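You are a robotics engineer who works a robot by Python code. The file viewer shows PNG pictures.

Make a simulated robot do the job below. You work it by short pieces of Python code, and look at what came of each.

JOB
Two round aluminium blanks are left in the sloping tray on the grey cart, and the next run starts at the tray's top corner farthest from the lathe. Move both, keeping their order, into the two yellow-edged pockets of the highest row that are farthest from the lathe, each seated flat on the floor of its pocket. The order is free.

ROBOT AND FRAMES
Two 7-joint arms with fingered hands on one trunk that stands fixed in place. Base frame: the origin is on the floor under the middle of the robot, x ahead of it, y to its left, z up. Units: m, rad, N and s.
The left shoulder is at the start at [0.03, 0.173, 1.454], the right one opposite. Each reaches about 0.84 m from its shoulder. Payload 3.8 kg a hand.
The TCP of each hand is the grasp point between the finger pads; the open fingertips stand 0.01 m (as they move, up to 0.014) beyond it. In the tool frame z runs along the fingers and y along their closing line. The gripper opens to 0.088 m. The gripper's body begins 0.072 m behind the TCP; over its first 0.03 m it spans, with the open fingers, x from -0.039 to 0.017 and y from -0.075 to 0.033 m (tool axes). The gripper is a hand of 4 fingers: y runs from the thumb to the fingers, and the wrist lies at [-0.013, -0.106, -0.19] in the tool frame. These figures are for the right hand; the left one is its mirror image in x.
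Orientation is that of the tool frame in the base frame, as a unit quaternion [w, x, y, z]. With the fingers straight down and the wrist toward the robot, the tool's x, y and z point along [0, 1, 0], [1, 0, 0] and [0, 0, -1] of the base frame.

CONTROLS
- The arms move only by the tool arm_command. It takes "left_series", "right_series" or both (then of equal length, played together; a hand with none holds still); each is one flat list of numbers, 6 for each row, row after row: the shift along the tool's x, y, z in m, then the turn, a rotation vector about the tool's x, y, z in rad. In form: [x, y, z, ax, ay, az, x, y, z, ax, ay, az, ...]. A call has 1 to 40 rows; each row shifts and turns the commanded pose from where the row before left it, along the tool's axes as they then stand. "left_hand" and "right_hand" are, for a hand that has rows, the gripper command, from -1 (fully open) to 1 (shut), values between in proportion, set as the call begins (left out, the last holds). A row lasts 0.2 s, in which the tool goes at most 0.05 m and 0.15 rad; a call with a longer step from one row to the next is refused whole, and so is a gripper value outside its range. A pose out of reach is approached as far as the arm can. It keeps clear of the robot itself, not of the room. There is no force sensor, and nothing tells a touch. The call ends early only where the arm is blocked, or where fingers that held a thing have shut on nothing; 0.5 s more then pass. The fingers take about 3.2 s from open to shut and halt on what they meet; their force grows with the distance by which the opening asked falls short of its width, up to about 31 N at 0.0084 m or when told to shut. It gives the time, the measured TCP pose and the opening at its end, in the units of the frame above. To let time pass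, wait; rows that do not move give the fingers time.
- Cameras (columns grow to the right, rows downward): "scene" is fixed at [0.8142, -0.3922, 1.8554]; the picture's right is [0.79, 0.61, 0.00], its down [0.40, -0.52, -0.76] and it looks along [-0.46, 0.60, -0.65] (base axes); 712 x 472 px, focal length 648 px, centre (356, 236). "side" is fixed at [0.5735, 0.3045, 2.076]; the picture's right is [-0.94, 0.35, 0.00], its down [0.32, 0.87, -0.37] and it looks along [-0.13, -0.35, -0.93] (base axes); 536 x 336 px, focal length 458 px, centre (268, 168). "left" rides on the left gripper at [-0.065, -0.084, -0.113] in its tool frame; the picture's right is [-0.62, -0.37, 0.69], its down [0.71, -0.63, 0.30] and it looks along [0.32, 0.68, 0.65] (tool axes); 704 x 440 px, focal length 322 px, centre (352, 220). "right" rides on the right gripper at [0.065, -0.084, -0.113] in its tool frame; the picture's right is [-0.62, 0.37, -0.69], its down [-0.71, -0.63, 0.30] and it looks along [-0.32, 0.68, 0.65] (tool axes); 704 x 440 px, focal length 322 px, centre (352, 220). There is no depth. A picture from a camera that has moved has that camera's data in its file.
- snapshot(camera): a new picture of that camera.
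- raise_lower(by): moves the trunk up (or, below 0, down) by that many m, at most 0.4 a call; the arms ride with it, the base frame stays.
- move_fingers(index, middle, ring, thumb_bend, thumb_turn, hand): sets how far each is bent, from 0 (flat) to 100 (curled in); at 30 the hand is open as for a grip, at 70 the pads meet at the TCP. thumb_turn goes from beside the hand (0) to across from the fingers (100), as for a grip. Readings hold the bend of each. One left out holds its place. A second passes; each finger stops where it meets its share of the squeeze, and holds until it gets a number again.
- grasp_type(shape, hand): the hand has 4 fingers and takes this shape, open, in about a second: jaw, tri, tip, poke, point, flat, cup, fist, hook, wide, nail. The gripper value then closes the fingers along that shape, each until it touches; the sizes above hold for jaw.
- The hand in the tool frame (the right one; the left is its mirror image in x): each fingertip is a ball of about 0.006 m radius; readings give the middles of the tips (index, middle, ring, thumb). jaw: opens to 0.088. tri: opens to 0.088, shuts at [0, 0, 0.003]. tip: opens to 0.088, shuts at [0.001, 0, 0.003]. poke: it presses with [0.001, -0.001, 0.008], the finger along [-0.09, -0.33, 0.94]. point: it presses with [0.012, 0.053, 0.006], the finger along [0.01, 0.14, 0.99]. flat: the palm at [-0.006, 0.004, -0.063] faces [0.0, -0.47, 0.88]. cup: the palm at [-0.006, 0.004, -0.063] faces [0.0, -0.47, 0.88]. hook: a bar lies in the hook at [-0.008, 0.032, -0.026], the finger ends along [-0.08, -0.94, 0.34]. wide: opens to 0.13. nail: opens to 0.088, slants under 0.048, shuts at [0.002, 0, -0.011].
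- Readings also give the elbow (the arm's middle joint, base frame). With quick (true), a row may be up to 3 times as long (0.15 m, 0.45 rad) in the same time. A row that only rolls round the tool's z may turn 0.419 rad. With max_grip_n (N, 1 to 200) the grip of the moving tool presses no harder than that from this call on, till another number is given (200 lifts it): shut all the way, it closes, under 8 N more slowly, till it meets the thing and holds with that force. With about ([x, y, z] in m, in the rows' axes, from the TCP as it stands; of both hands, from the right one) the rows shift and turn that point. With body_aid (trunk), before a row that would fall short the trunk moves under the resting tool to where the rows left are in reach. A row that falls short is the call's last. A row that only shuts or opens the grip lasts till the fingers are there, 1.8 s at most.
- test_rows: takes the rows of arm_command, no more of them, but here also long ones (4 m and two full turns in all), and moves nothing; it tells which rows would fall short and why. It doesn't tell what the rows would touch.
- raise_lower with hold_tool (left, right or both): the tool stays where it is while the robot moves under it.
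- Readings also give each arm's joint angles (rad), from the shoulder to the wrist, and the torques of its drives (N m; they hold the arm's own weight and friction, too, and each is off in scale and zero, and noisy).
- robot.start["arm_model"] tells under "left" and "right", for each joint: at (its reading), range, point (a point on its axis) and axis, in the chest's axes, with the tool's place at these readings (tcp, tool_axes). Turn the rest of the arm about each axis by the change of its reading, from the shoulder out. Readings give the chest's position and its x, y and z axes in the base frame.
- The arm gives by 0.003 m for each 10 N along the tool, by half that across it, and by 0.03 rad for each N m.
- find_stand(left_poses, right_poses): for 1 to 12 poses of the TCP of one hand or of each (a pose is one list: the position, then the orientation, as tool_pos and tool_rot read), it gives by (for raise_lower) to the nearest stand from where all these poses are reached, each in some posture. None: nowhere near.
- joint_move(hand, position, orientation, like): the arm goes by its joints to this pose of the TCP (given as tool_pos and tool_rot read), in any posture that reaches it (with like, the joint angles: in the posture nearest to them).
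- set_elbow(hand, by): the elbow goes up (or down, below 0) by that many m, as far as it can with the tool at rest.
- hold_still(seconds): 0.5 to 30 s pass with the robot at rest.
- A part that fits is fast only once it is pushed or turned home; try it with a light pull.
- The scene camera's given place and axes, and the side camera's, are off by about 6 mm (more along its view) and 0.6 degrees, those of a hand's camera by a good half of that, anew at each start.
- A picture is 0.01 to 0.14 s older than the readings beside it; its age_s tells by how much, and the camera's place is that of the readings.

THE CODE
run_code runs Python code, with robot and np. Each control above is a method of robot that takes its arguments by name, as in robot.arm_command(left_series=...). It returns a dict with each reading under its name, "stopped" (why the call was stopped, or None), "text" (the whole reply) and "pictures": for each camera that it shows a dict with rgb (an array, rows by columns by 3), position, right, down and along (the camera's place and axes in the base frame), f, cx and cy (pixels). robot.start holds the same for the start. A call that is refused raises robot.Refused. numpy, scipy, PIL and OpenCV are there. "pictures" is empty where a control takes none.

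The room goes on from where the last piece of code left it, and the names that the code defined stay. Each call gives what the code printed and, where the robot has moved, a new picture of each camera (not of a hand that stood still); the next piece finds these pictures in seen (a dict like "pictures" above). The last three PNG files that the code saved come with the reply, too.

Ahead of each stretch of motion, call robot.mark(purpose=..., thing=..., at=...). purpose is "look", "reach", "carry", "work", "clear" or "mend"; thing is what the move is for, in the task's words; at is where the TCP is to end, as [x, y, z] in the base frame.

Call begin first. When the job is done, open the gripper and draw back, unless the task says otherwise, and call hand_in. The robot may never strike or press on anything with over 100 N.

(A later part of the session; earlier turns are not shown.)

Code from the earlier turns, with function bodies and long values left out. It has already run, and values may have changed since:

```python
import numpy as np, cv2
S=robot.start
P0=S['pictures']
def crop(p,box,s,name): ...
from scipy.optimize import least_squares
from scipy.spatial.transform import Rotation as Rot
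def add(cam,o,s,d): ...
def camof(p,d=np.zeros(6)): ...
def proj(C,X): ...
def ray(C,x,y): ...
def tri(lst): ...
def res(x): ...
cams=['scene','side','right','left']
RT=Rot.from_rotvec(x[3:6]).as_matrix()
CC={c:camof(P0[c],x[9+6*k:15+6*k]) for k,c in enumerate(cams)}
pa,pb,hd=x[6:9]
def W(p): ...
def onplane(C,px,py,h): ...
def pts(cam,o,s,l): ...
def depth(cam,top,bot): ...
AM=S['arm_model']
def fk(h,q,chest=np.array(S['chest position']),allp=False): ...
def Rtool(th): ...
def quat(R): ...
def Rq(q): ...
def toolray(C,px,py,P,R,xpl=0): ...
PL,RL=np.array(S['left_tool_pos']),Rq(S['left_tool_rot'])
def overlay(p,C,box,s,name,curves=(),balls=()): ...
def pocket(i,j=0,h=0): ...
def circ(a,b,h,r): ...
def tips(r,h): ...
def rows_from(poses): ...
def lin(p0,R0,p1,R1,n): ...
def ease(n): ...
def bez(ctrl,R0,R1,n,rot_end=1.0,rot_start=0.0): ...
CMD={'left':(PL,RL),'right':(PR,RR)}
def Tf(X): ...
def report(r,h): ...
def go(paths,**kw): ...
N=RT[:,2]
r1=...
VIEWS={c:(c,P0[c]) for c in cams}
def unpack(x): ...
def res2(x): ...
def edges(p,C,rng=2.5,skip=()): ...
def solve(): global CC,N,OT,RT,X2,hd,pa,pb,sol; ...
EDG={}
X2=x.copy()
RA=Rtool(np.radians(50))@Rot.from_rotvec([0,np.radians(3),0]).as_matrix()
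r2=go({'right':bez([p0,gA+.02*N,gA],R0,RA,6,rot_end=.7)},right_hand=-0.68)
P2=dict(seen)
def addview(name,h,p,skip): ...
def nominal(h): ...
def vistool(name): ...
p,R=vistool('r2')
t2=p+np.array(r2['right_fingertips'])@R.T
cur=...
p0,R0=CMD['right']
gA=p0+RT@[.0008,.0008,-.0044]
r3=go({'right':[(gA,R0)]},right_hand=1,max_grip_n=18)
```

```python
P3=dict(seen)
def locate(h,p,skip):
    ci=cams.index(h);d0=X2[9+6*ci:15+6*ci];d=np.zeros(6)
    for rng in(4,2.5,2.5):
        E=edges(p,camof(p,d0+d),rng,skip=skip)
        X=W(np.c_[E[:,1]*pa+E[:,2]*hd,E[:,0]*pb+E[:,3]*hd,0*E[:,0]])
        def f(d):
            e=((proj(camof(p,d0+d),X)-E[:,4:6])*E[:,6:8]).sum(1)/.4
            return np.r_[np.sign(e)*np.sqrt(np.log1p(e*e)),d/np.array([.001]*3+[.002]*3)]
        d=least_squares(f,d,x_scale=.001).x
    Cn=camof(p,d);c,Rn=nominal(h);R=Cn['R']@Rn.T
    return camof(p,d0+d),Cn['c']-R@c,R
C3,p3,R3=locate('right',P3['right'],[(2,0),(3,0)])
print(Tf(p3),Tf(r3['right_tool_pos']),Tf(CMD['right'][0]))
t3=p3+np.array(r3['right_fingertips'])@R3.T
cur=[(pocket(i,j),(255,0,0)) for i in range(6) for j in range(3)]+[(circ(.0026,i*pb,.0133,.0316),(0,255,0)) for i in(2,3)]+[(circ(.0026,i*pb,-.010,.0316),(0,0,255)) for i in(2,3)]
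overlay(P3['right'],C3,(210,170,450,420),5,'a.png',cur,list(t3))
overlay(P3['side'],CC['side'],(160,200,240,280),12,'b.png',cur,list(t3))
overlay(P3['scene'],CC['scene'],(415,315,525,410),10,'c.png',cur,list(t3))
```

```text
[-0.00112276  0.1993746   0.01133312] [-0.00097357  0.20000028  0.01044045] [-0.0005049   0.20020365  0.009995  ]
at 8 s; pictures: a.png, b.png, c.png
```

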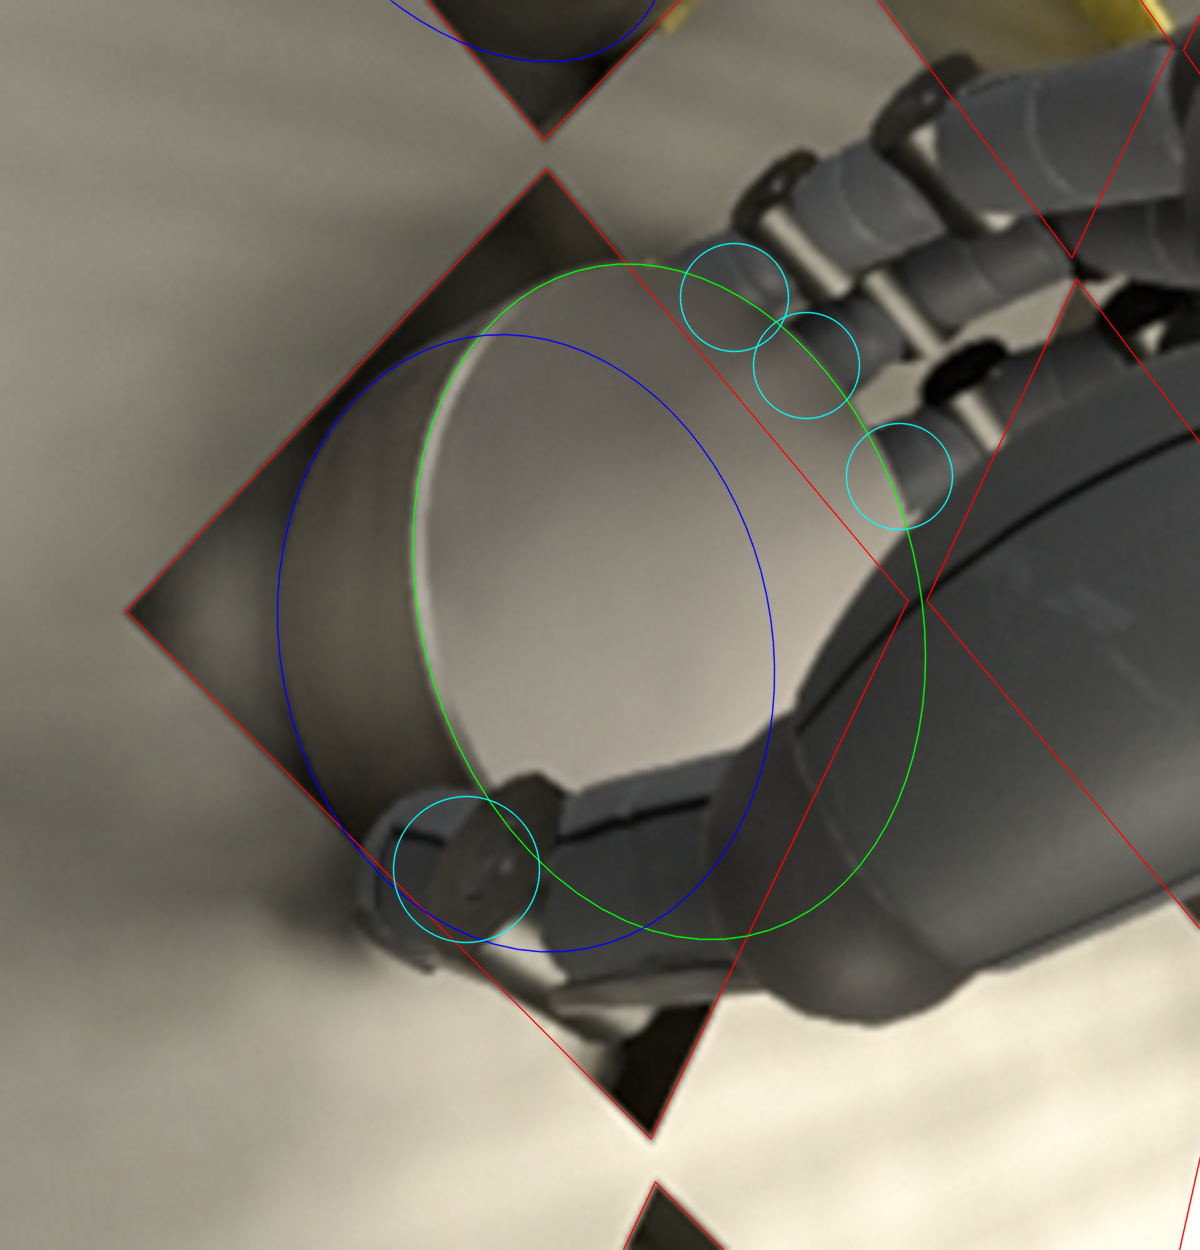

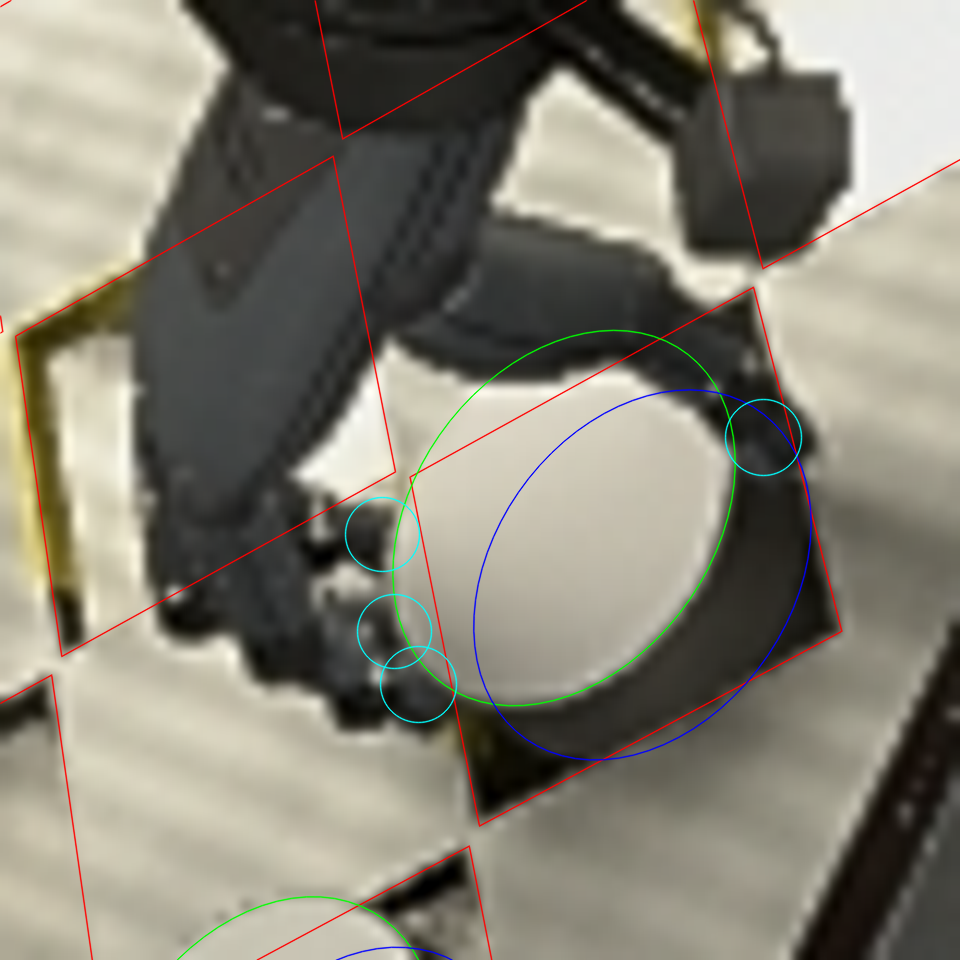

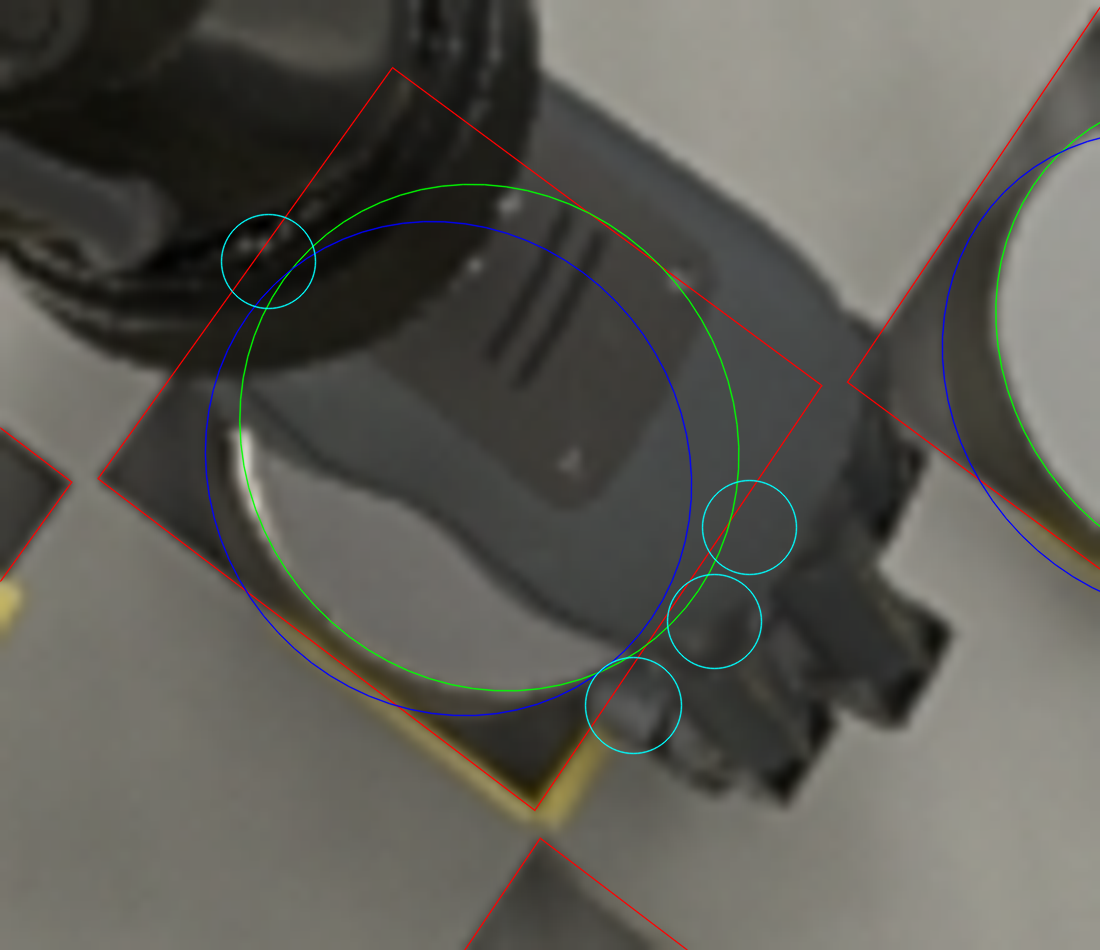

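```python
p0,R0=CMD['right']
placeA=p0+RT@[-.0022,-2*pb,0]
robot.mark(purpose='carry',thing='round aluminium blank farther from the lathe',at=[float(v) for v in placeA])
path=[(p0+RT@[a,b,h],R0) for a,b,h in[(-.0008,0,.002),(-.0016,0,.007),(-.002,0,.014),(-.002,-.001,.022),(-.002,-.004,.028)]]
r4=go({'right':path})
```

```text
t 9.2 stopped None pos [0.6205 0.0849 1.2421] err(tray) [ 0.0002 -0.0012  0.0009] roterr(tool) [ 0.0014 -0.0001  0.0018]
 opening 0.0555 bend [45.0, 43.0, 47.0, 46.0, 100.0] tips [[0.0044, 0.0342, 0.0032], [-0.0102, 0.0358, 0.0027], [-0.0234, 0.0319, -0.0003], [0.0002, -0.0337, 0.0025]]
 tips(tray) [[0.0162, 0.2241, 0.0359], [0.0284, 0.216, 0.0356], [0.0361, 0.2044, 0.0379], [-0.0243, 0.1694, 0.0365]]
 q [-0.105, 1.244, 0.312, 0.998, -0.445, 0.648, 0.494] tau [-6.73, -17.9, 4.38, -5.16, 0.26, -0.44, 0.02] chest [0.001, -0.0008, 1.4554] elbow [0.3447, -0.1573, 1.5372]
at 9 s; pictures: scene, right, side
```

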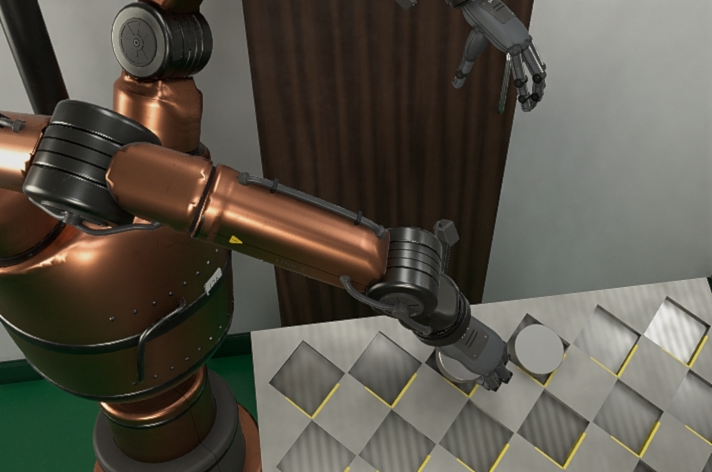

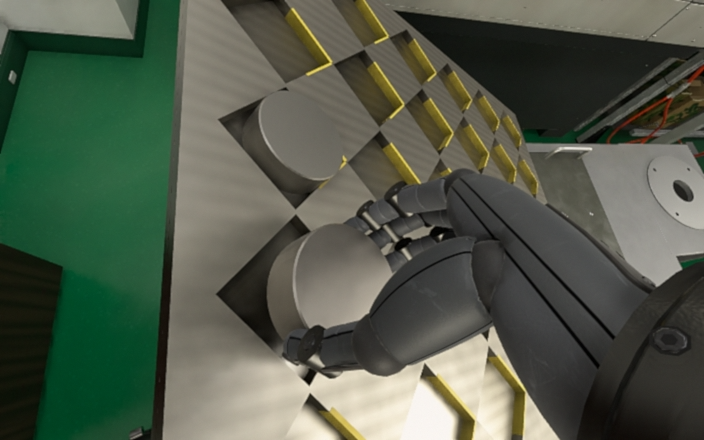

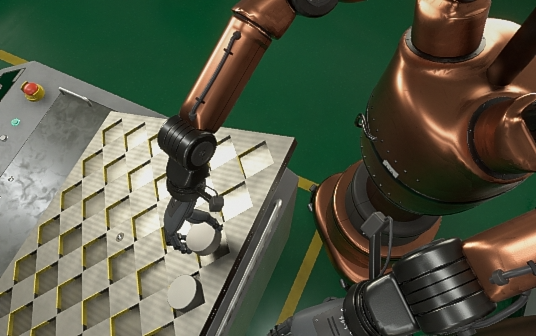

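```python
p0,R0=CMD['right']
hov=placeA+.016*N
path=bez([p0,p0+RT@[0,-.04,.012],hov+RT@[0,.005,.025],hov],R0,R0,10)
robot.mark(purpose='carry',thing='round aluminium blank farther from the lathe',at=[float(v) for v in placeA])
r5=go({'right':path})
```

```text
t 11.7 stopped None pos [ 0.4803 -0.0467  1.2309] err(tray) [-0.     -0.0007 -0.    ] roterr(tool) [ 0.0014 -0.0001  0.0018]
 opening 0.0555 bend [45.0, 43.0, 47.0, 46.0, 100.0] tips [[0.0044, 0.0342, 0.0032], [-0.0102, 0.0358, 0.0027], [-0.0234, 0.0319, -0.0003], [-0.0009, -0.034, 0.0032]]
 tips(tray) [[0.0158, 0.032, 0.0229], [0.028, 0.0238, 0.0227], [0.0357, 0.0122, 0.025], [-0.024, -0.0237, 0.0228]]
 q [0.18, 0.782, 0.267, 1.904, -0.52, 0.206, 0.49] tau [-4.82, -13.33, 4.82, -3.53, 0.07, -0.42, 0.03] chest [0.001, -0.0009, 1.455] elbow [0.2785, -0.2794, 1.6344]
at 12 s; pictures: scene, right, side
```

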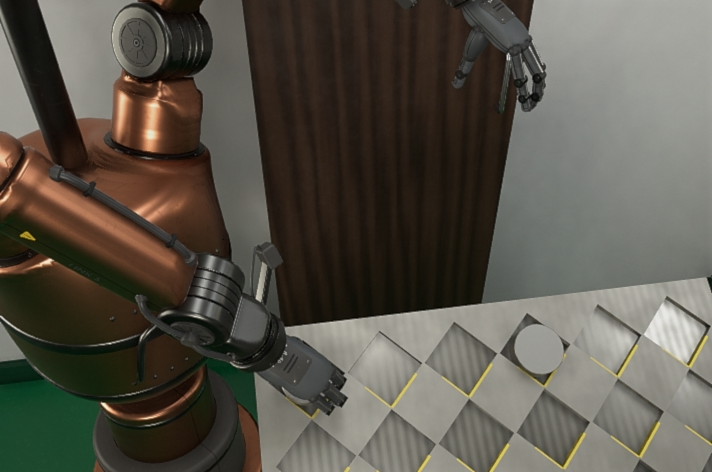

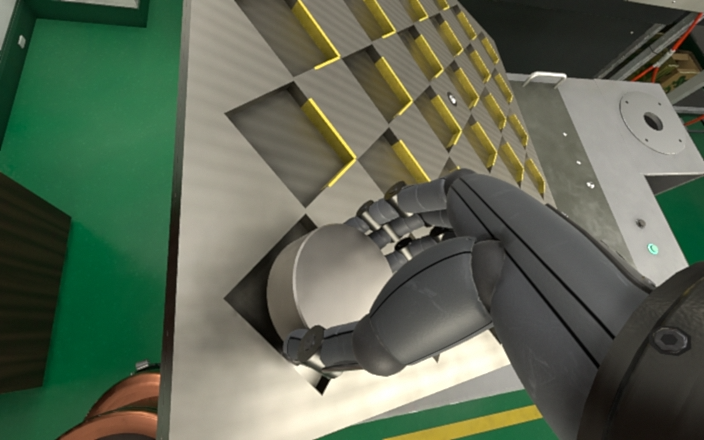

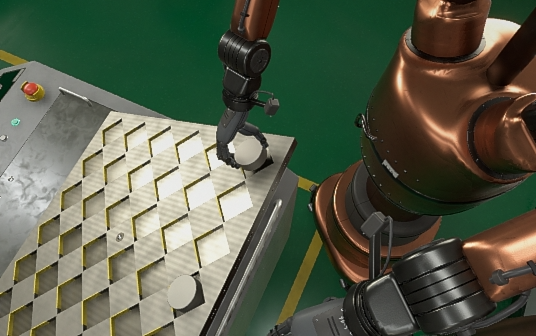

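```python
P5=dict(seen)
C5,p5,R5=locate('right',P5['right'],[(0,0),(3,0)])
print(Tf(p5),Tf(r5['right_tool_pos']),Tf(CMD['right'][0]))
def carry(X,Ca,Cb): return (X-Ca['c'])@Ca['R']@Cb['R'].T+Cb['c']
top=carry(circ(.0026,2*pb,.0133,.0316),C3,C5);bot=carry(circ(.0026,2*pb,-.010,.0316),C3,C5)
print('rigid: top',Tf(top[:-1].mean(0)).round(4),'bottom',Tf(bot[:-1].mean(0)).round(4))
cur=[(pocket(i,j),(255,0,0)) for i in range(6) for j in range(3)]+[(top,(0,255,0)),(bot,(0,0,255))]
overlay(P5['right'],C5,(210,190,430,410),6,'a.png',cur)
overlay(P5['side'],CC['side'],(210,115,290,190),13,'b.png',cur)
overlay(P5['scene'],CC['scene'],(255,330,365,430),10,'c.png',cur)
```

```text
[-0.00252393  0.00258487  0.02680942] [-0.00271735  0.0028473   0.02596627] [-0.0027049   0.00356715  0.025995  ]
rigid: top [ 0.0012 -0.0002  0.0288] bottom [ 0.0011 -0.0002  0.0055]
at 12 s; pictures: a.png, b.png, c.png
```

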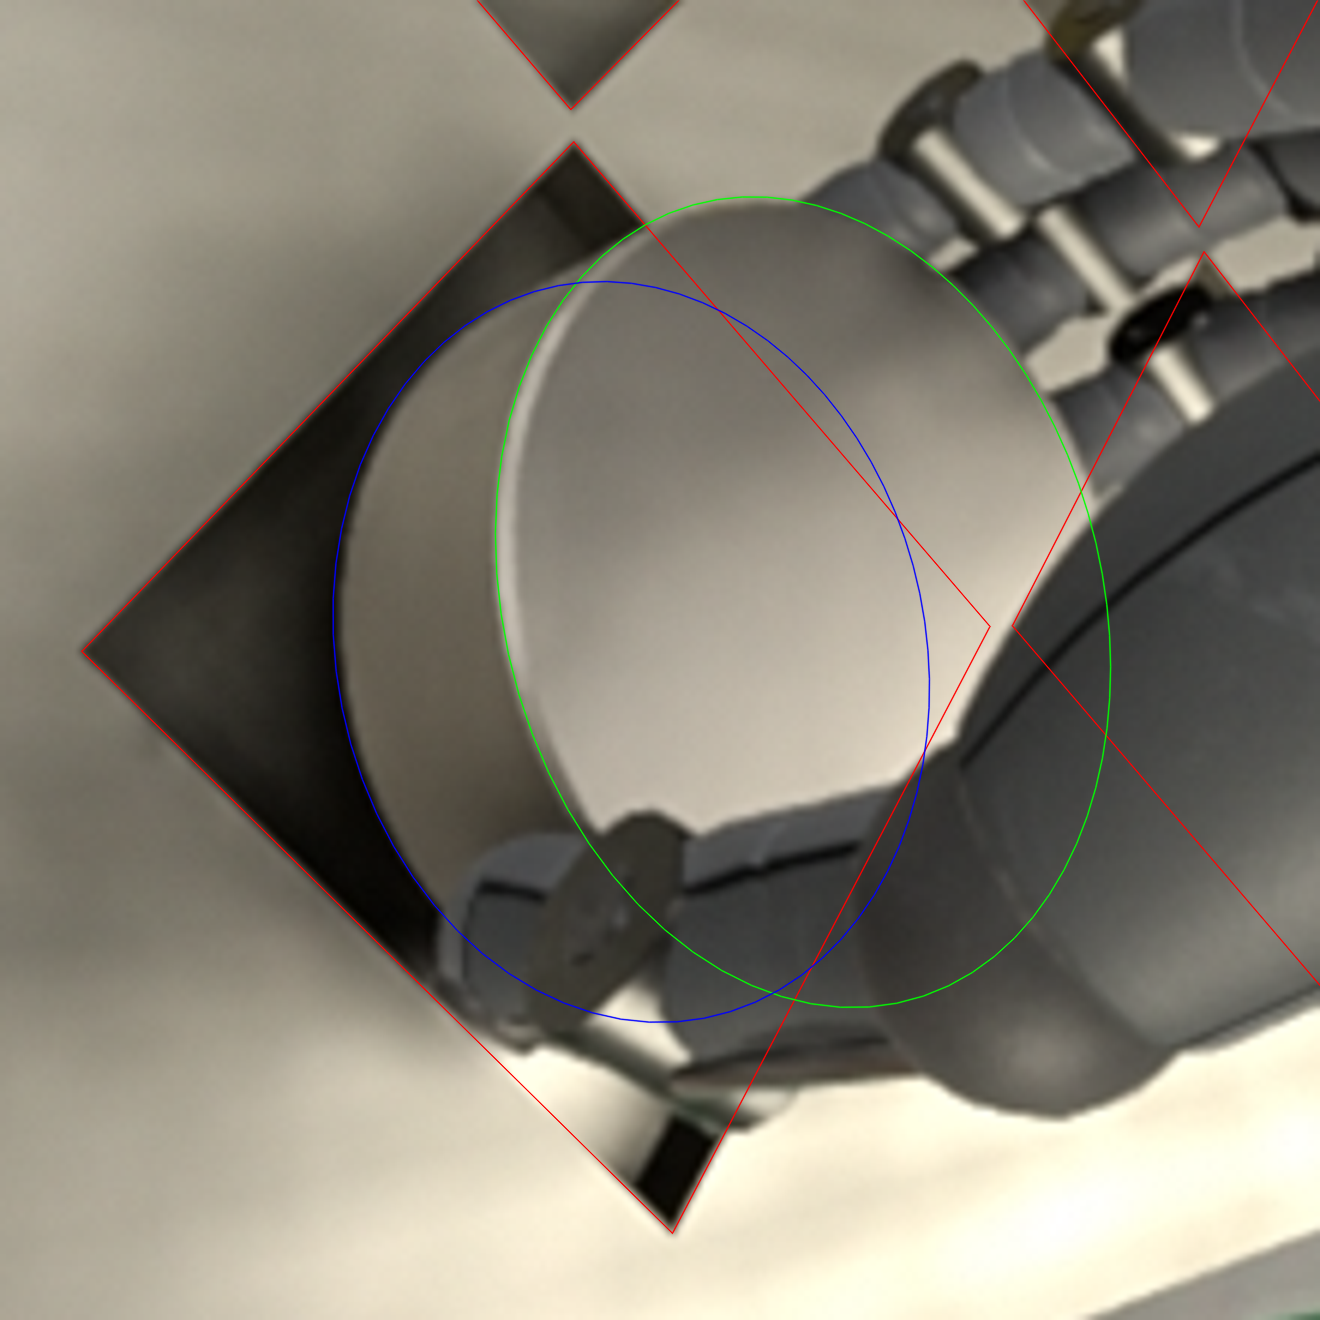

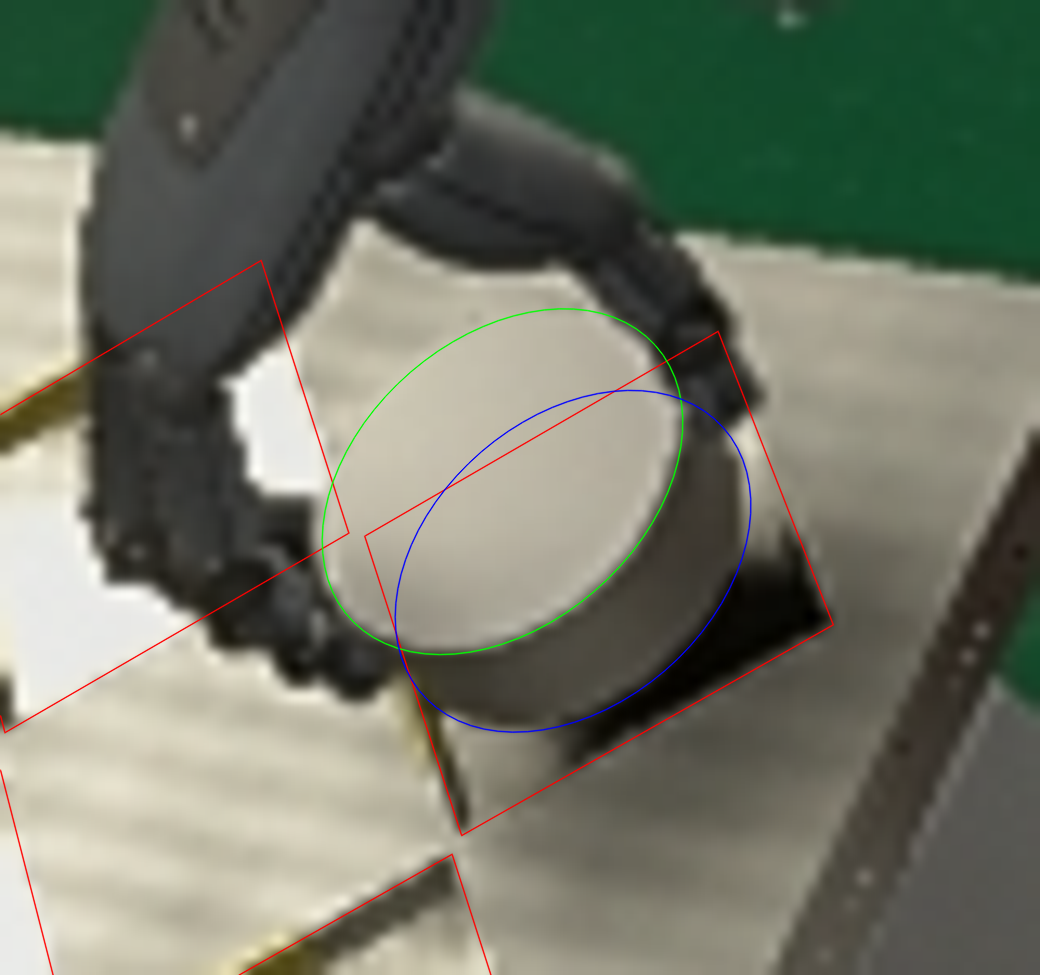

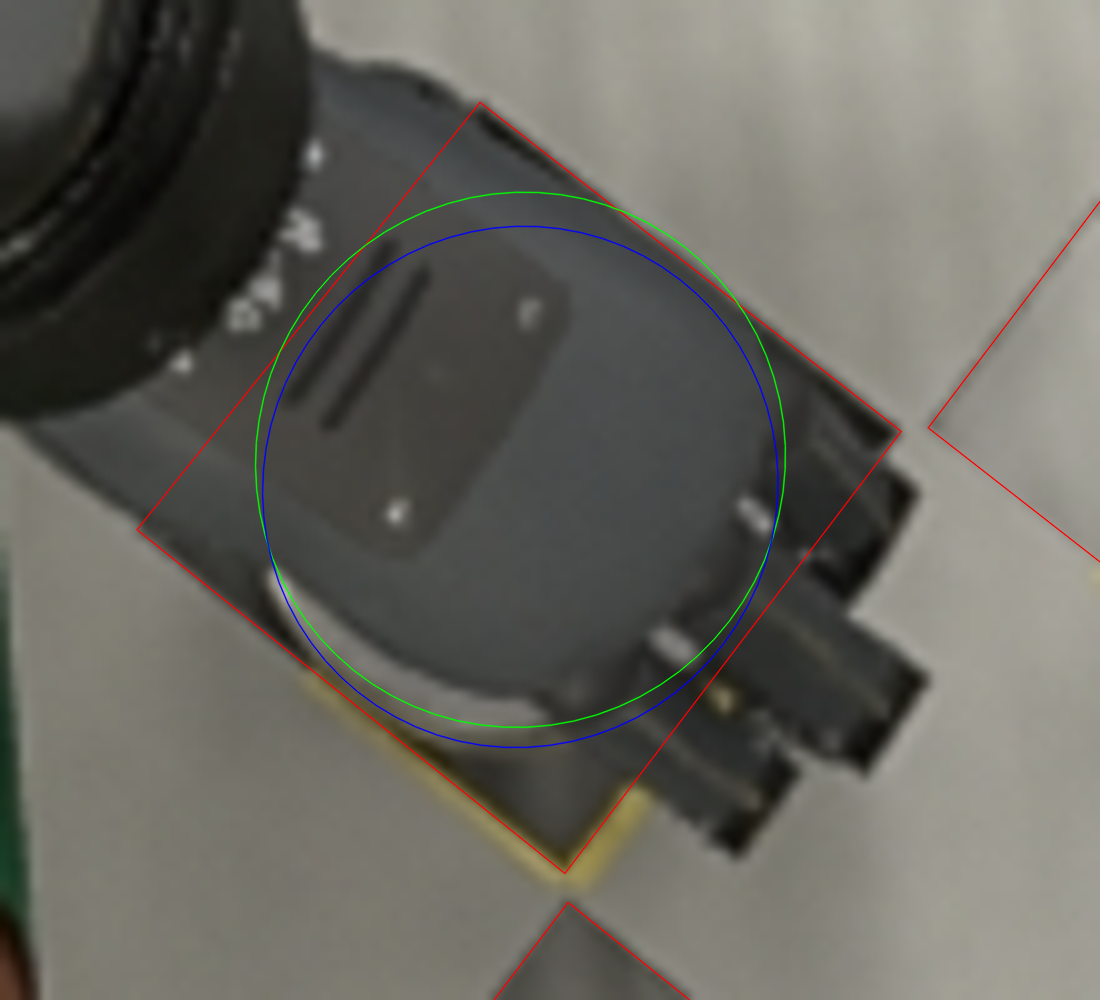

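```python
p0,R0=CMD['right']
path=[(p0+RT@[a,b,h],R0) for a,b,h in[(-.001,.0002,-.0015),(-.0013,.0003,-.004),(-.0013,.0003,-.007),(-.0012,.0003,-.0105),(-.0006,.0003,-.0135),(0,.0003,-.0157)]]
robot.mark(purpose='carry',thing='round aluminium blank farther from the lathe',at=[float(v) for v in path[-1][0]])
r6=go({'right':path})
P6={c:robot.snapshot(camera=c)['pictures'][c] for c in('right','side')}
C6,p6,R6=locate('right',P6['right'],[(0,0),(3,0)])
print(Tf(p6),Tf(r6['right_tool_pos']),Tf(CMD['right'][0]))
def seated(idx): return [(pocket(i,j),(255,0,0)) for i in range(6) for j in range(3)]+[(circ(.0026,i*pb,.0133,.0316),(0,255,0)) for i in idx]+[(circ(.0026,i*pb,-.010,.0316),(0,0,255)) for i in idx]
overlay(P6['right'],C6,(210,190,430,410),6,'a.png',seated([0]))
overlay(P6['side'],CC['side'],(210,115,290,190),13,'b.png',seated([0]))
```

```text
t 13.1 stopped None pos [ 0.4756 -0.0401  1.2174] err(tray) [-0.0004  0.0003 -0.    ] roterr(tool) [-0.0027  0.0006 -0.0006]
 opening 0.0556 bend [45.0, 43.0, 47.0, 47.0, 100.0] tips [[0.0041, 0.0343, 0.0027], [-0.0088, 0.0355, 0.0024], [-0.0234, 0.0319, -0.0003], [-0.0002, -0.0336, 0.0031]]
 tips(tray) [[0.0157, 0.0332, 0.0079], [0.0263, 0.0259, 0.0075], [0.0353, 0.0137, 0.0094], [-0.0246, -0.0216, 0.0071]]
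 q [0.147, 0.806, 0.227, 1.916, -0.525, 0.159, 0.506] tau [-5.22, -13.34, 4.3, -2.8, 0.06, -0.51, 0.07] chest [0.0012, -0.0008, 1.4551] elbow [0.2815, -0.2699, 1.63]
[-0.00266579  0.00385204  0.0120243 ] [-0.00310493  0.00420783  0.01028511] [-0.0027049   0.00386715  0.010295  ]
at 13 s; pictures: scene, right, side, a.png, b.png
```

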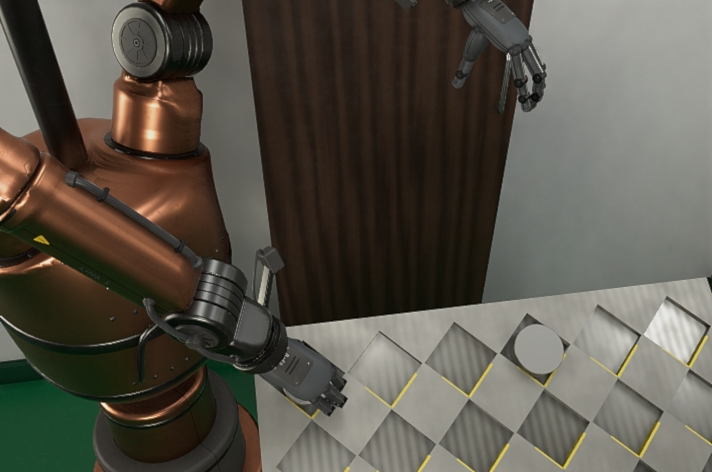

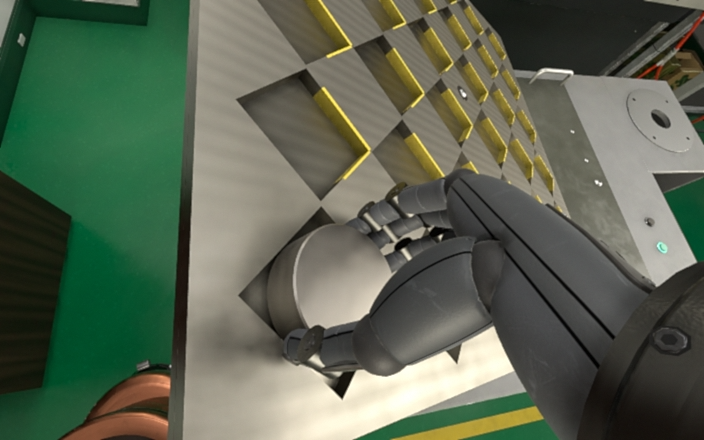

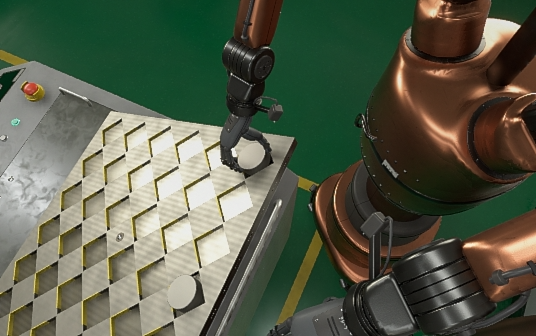

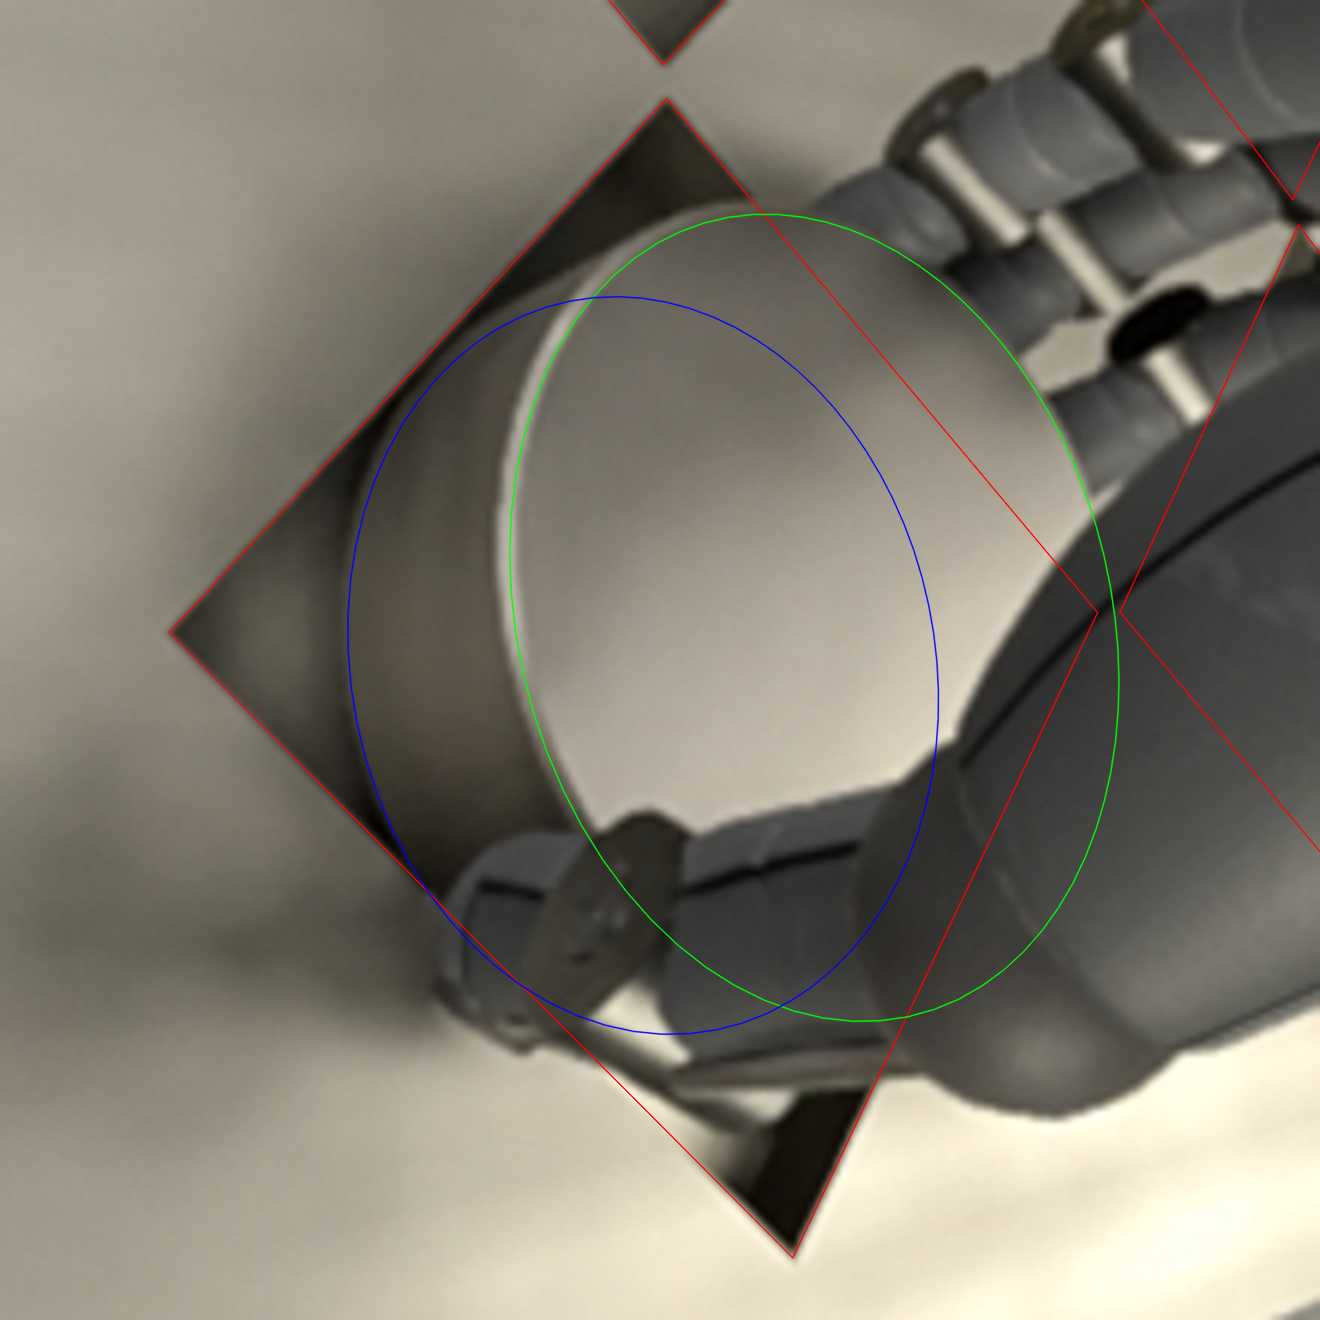

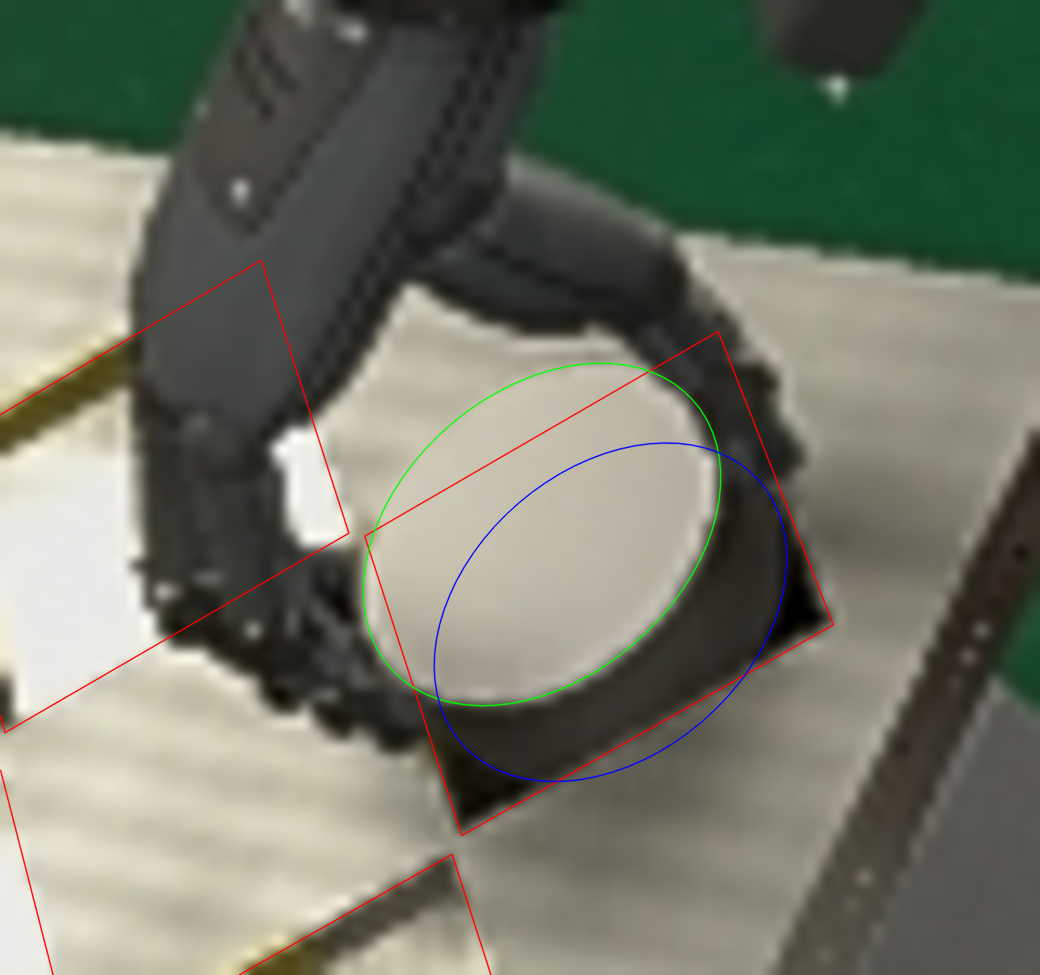

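```python
restR=np.array([.43,-.29,1.38])
robot.mark(purpose='clear',thing='round aluminium blank farther from the lathe',at=[float(v) for v in restR])
r7=go({'right':[CMD['right']]},right_hand=-0.8)
shL=np.array([.0305,.1727,1.4557])
print('wrist in tool',(fk('left',AM['left']['at'],allp=True)[2][5]-fk('left',AM['left']['at'])[0])@fk('left',AM['left']['at'])[1], 'fk-read',fk('left',AM['left']['at'])[0]-PL)
for r in(S,r1,r2,r3,r4,r5,r6): print('right fk-read',(fk('right',r['right_joint angles'])[0]-r['right_tool_pos']).round(4))
def gripB(th,pitch,off,i=3,h=.0103):
    Rf=Rtool(np.radians(th));R=Rf@Rot.from_rotvec([-np.radians(pitch),-np.radians(3),0]).as_matrix()
    return W([.0026,i*pb,h])+Rf@[-.0045,-off,0],R
for th in(45,50,55):
  for pitch,off in((0,0),(2,0),(2,.004),(2.5,.005),(3,.006)):
    p,R=gripB(th,pitch,off);d=lambda p:np.linalg.norm(p+R@[.0126,-.106,-.19]-shL).round(4)
    tp=np.array([[-.0044,.0342+off,.0032],[.0085,.036+off,.003],[.0234,.032+off,-.0003],[0,-.0337+off,.0027]])
    print(th,pitch,off,d(p),d(p+RT@[-.002,0,.013]),d(p+RT@[-.004,-.004,.035]),Tf(p+tp@R.T)[:,2].round(4))
```

```text
t 14.4 stopped None pos [ 0.4754 -0.0409  1.2168] err(tray) [ 0.0003 -0.0004 -0.0003] roterr(tool) [-0.0019 -0.0002  0.0027]
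 opening 0.0804 bend [34.0, 29.0, 34.0, 36.0, 98.0] tips [[0.0047, 0.046, 0.0036], [-0.009, 0.0507, 0.0034], [-0.0245, 0.0462, 0.0005], [0.0005, -0.0457, 0.0015]]
 tips(tray) [[0.0235, 0.0418, 0.0067], [0.037, 0.0366, 0.0062], [0.046, 0.0231, 0.0082], [-0.0323, -0.0311, 0.0085]]
 q [0.145, 0.805, 0.225, 1.92, -0.525, 0.155, 0.506] tau [-4.6, -12.1, 4.23, -3.05, 0.03, -0.3, -0.04] chest [0.0009, -0.0008, 1.455] elbow [0.2815, -0.2699, 1.63]
wrist in tool [ 0.0126424  -0.10593802 -0.18983306] fk-read [ 0.0012 -0.0017  0.0022]
right fk-read [ 0.0001 -0.001   0.0022]
right fk-read [ 0.0007 -0.002   0.0023]
right fk-read [-0.0001 -0.0011  0.0016]
right fk-read [ 0.0001 -0.0012  0.0017]
right fk-read [-0.      0.0005  0.0018]
right fk-read [-0.0004 -0.0005  0.0024]
right fk-read [ 0.0002 -0.0013  0.0032]
45 0 0 0.6251 0.6281 0.6324 [0.0073 0.0069 0.0094 0.0076]
45 2 0 0.6177 0.6207 0.6249 [0.0085 0.0081 0.0105 0.0064]
45 2 0.004 0.6139 0.6169 0.6212 [0.0087 0.0083 0.0106 0.0066]
45 2.5 0.005 0.6111 0.6141 0.6184 [0.009  0.0086 0.011  0.0064]
45 3 0.006 0.6083 0.6114 0.6156 [0.0094 0.0091 0.0114 0.0062]
50 0 0 0.6246 0.6276 0.6319 [0.0073 0.0069 0.0094 0.0076]
50 2 0 0.6172 0.6202 0.6245 [0.0085 0.0081 0.0105 0.0064]
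50 2 0.004 0.6135 0.6165 0.6208 [0.0087 0.0083 0.0106 0.0066]
50 2.5 0.005 0.6107 0.6138 0.6181 [0.009  0.0086 0.011  0.0064]
50 3 0.006 0.608 0.611 0.6153 [0.0094 0.0091 0.0114 0.0062]
55 0 0 0.625 0.628 0.6323 [0.0073 0.0069 0.0094 0.0076]
55 2 0 0.6178 0.6208 0.625 [0.0085 0.0081 0.0105 0.0064]
55 2 0.004 0.6141 0.6171 0.6215 [0.0087 0.0083 0.0106 0.0066]
55 2.5 0.005 0.6114 0.6144 0.6188 [0.009  0.0086 0.011  0.0064]
55 3 0.006 0.6087 0.6117 0.6161 [0.0094 0.0091 0.0114 0.0062]
at 14 s; pictures: scene, right, side
```

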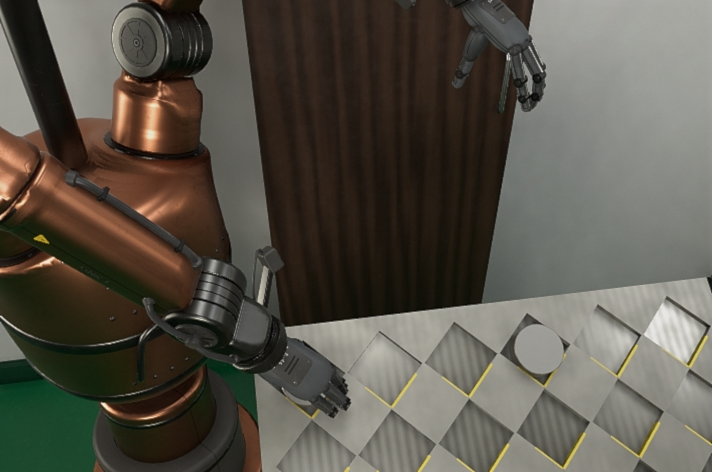

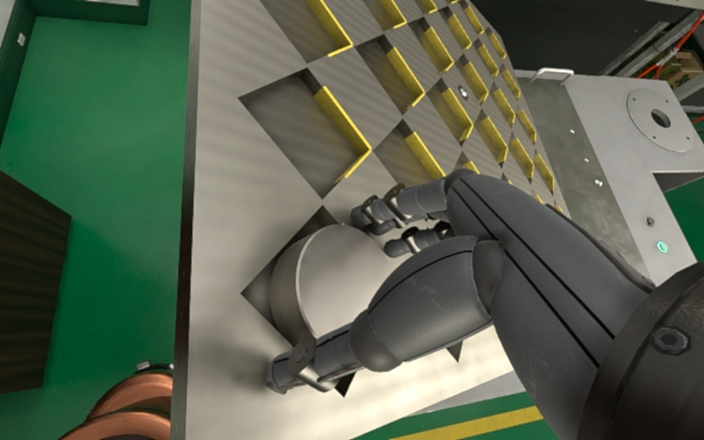

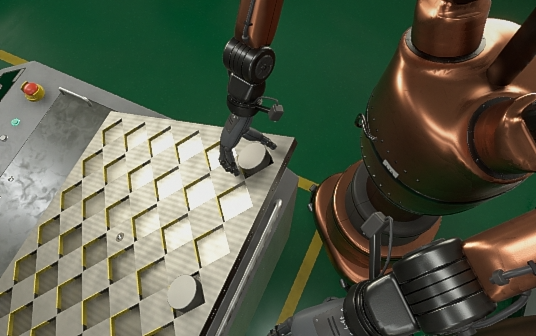

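```python
gB,RB=gripB(50,2.5,.004,h=.0108)
preB=gB+.035*N-.008*RB[:,1]
pl,Rl=CMD['left'];pr,Rr=CMD['right']
restR=np.array([.43,-.23,1.35])
pathL=bez([pl,preB+[-.02,-.015,.08],preB],Rl,RB,12,rot_end=.95)
pathR=bez([pr,pr+.07*N,pr+.12*N+[-.02,-.03,0],restR],Rr,Rr,12)
print([float(np.linalg.norm(p+R@[.0126,-.106,-.19]-shL).round(3)) for p,R in pathL])
print([((p-pr)@RT).round(3).tolist() for p,R in pathR[:4]])
print([float(Tf(p+R@[0,-.05,.008])[2].round(3)) for p,R in pathL])
up=gB+RT@[-.004,-.006,.028];dn=gB+RT@[-.002,-2*pb,0]
extra=[(gB,RB),(up,RB)]+lin(up,RB,dn+.03*N,RB,5)+[(dn,RB)]
t=robot.test_rows(left_series=rows_from([CMD['left']]+pathL+extra),right_series=rows_from([CMD['right']]+pathR+[pathR[-1]]*len(extra)))['text'];print(t)
if t.startswith('every row'):
    robot.mark(purpose='reach',thing='round aluminium blank nearer the lathe',at=[float(v) for v in gB])
    r8=go({'left':pathL,'right':pathR})
```

```text
[0.448, 0.454, 0.466, 0.484, 0.508, 0.535, 0.56, 0.582, 0.6, 0.612, 0.616, 0.617]
[[0.0, -0.0, 0.004], [0.0, -0.001, 0.015], [0.0, -0.003, 0.032], [0.001, -0.008, 0.051]]
[0.096, 0.095, 0.094, 0.092, 0.087, 0.081, 0.073, 0.063, 0.053, 0.045, 0.038, 0.035]
every row is in reach
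left fingertips at the last pose, as now bent (base frame): [[0.588, 0.021, 1.2], [0.588, 0.035, 1.203], [0.589, 0.047, 1.21], [0.494, 0.012, 1.229]]
right fingertips at the last pose, as now bent (base frame): [[0.472, -0.218, 1.336], [0.476, -0.23, 1.328], [0.473, -0.245, 1.326], [0.386, -0.237, 1.363]]
t 17.2 stopped None pos [0.6861 0.1425 1.2488] err(tray) [ 0.0013 -0.0007  0.0021] roterr(tool) [ 0.001  -0.0002 -0.0006]
 opening 0.0875 bend [30.0, 30.0, 30.0, 30.0, 97.0] tips [[-0.0049, 0.0488, 0.0016], [0.0092, 0.0497, 0.0026], [0.0227, 0.0506, 0.0007], [0.0004, -0.0502, 0.0011]]
 tips(tray) [[0.0347, 0.3164, 0.0483], [0.0246, 0.3261, 0.0466], [0.0147, 0.3355, 0.0479], [-0.0328, 0.2439, 0.0443]]
 q [-0.169, 1.391, -0.145, 0.485, -0.658, 1.079, 0.344] tau [-7.56, -16.13, 0.22, -5.03, -0.22, -0.09, 0.08] chest [0.001, -0.0009, 1.4551] elbow [0.353, 0.1364, 1.4906]
t 17.2 stopped None pos [ 0.4287 -0.2314  1.3506] err(tray) [-0.0002 -0.0019  0.0006] roterr(tool) [-0.0019 -0.0002  0.0027]
 opening 0.0779 bend [34.0, 34.0, 34.0, 36.0, 98.0] tips [[0.0047, 0.046, 0.0036], [-0.0093, 0.0457, 0.003], [-0.0245, 0.0462, 0.0005], [0.0005, -0.0457, 0.0015]]
 tips(tray) [[0.0465, -0.1261, 0.1729], [0.057, -0.1354, 0.1728], [0.069, -0.1449, 0.1745], [-0.0093, -0.199, 0.1747]]
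 q [0.948, 0.396, 0.77, 1.951, -0.204, 0.639, -0.096] tau [-3.42, -10.61, 4.22, -4.11, 0.15, -0.14, 0.0] chest [0.001, -0.0009, 1.4551] elbow [0.1349, -0.3693, 1.6892]
at 17 s; pictures: scene, right, left, side
```

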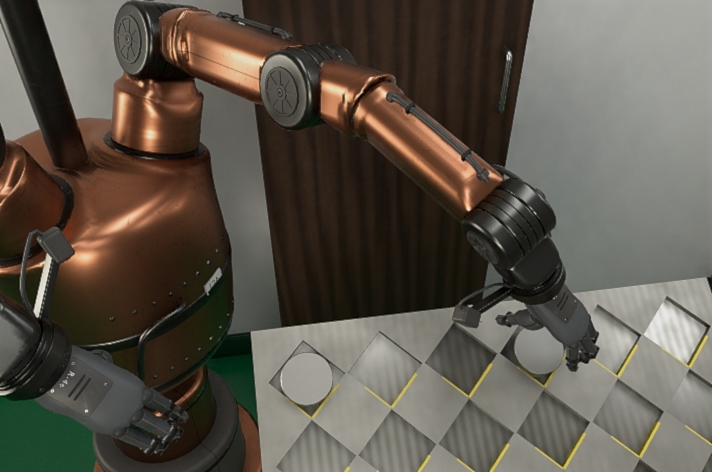

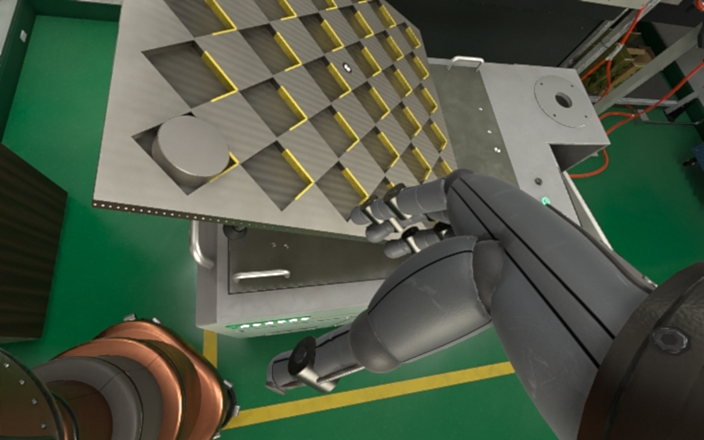

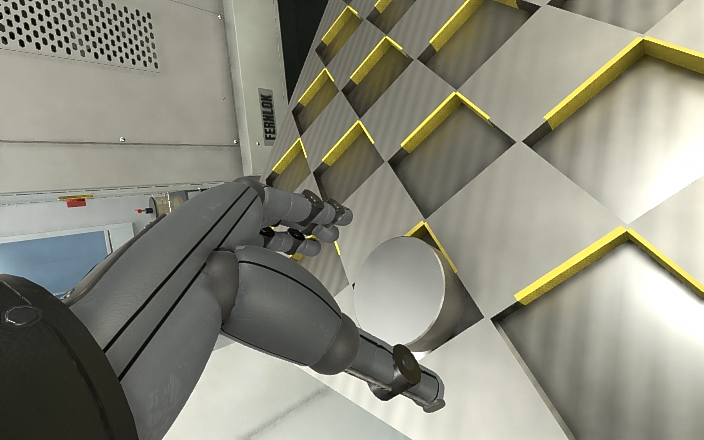

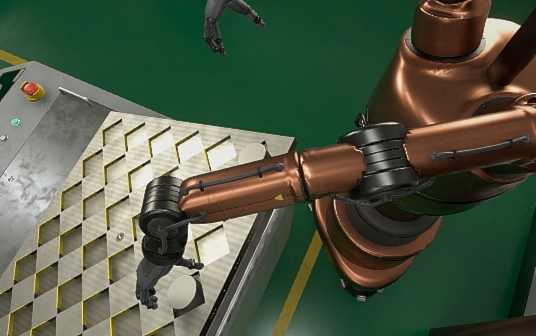

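```python
P8=dict(seen)
t8=tips(r8,'left')
C=camof(P8['left'],X2[27:33])
overlay(P8['left'],C,(270,100,660,440),4,'a.png',seated([0,3]),list(t8))
overlay(P8['scene'],CC['scene'],(260,295,620,430),4,'b.png',seated([0,3]),list(t8))
overlay(P8['side'],CC['side'],(125,240,215,325),11,'c.png',seated([0,3]),list(t8))
for p,r in((P0['left'],S),(P8['left'],r8)):
    R=Rq(r['left_tool_rot']);print((np.array(p['position'])-r['left_tool_pos'])@R,(R.T@camof(p)['R']).round(4).tolist())
```

```text
[-0.0669 -0.0813 -0.1125] [[-0.6196, 0.7144, 0.3252], [-0.3671, -0.6299, 0.6844], [0.6938, 0.3047, 0.6525]]
[-0.06600405 -0.08289045 -0.11273606] [[-0.619, 0.715, 0.325], [-0.3681, -0.6297, 0.6841], [0.6938, 0.3038, 0.653]]
at 17 s; pictures: a.png, b.png, c.png
```

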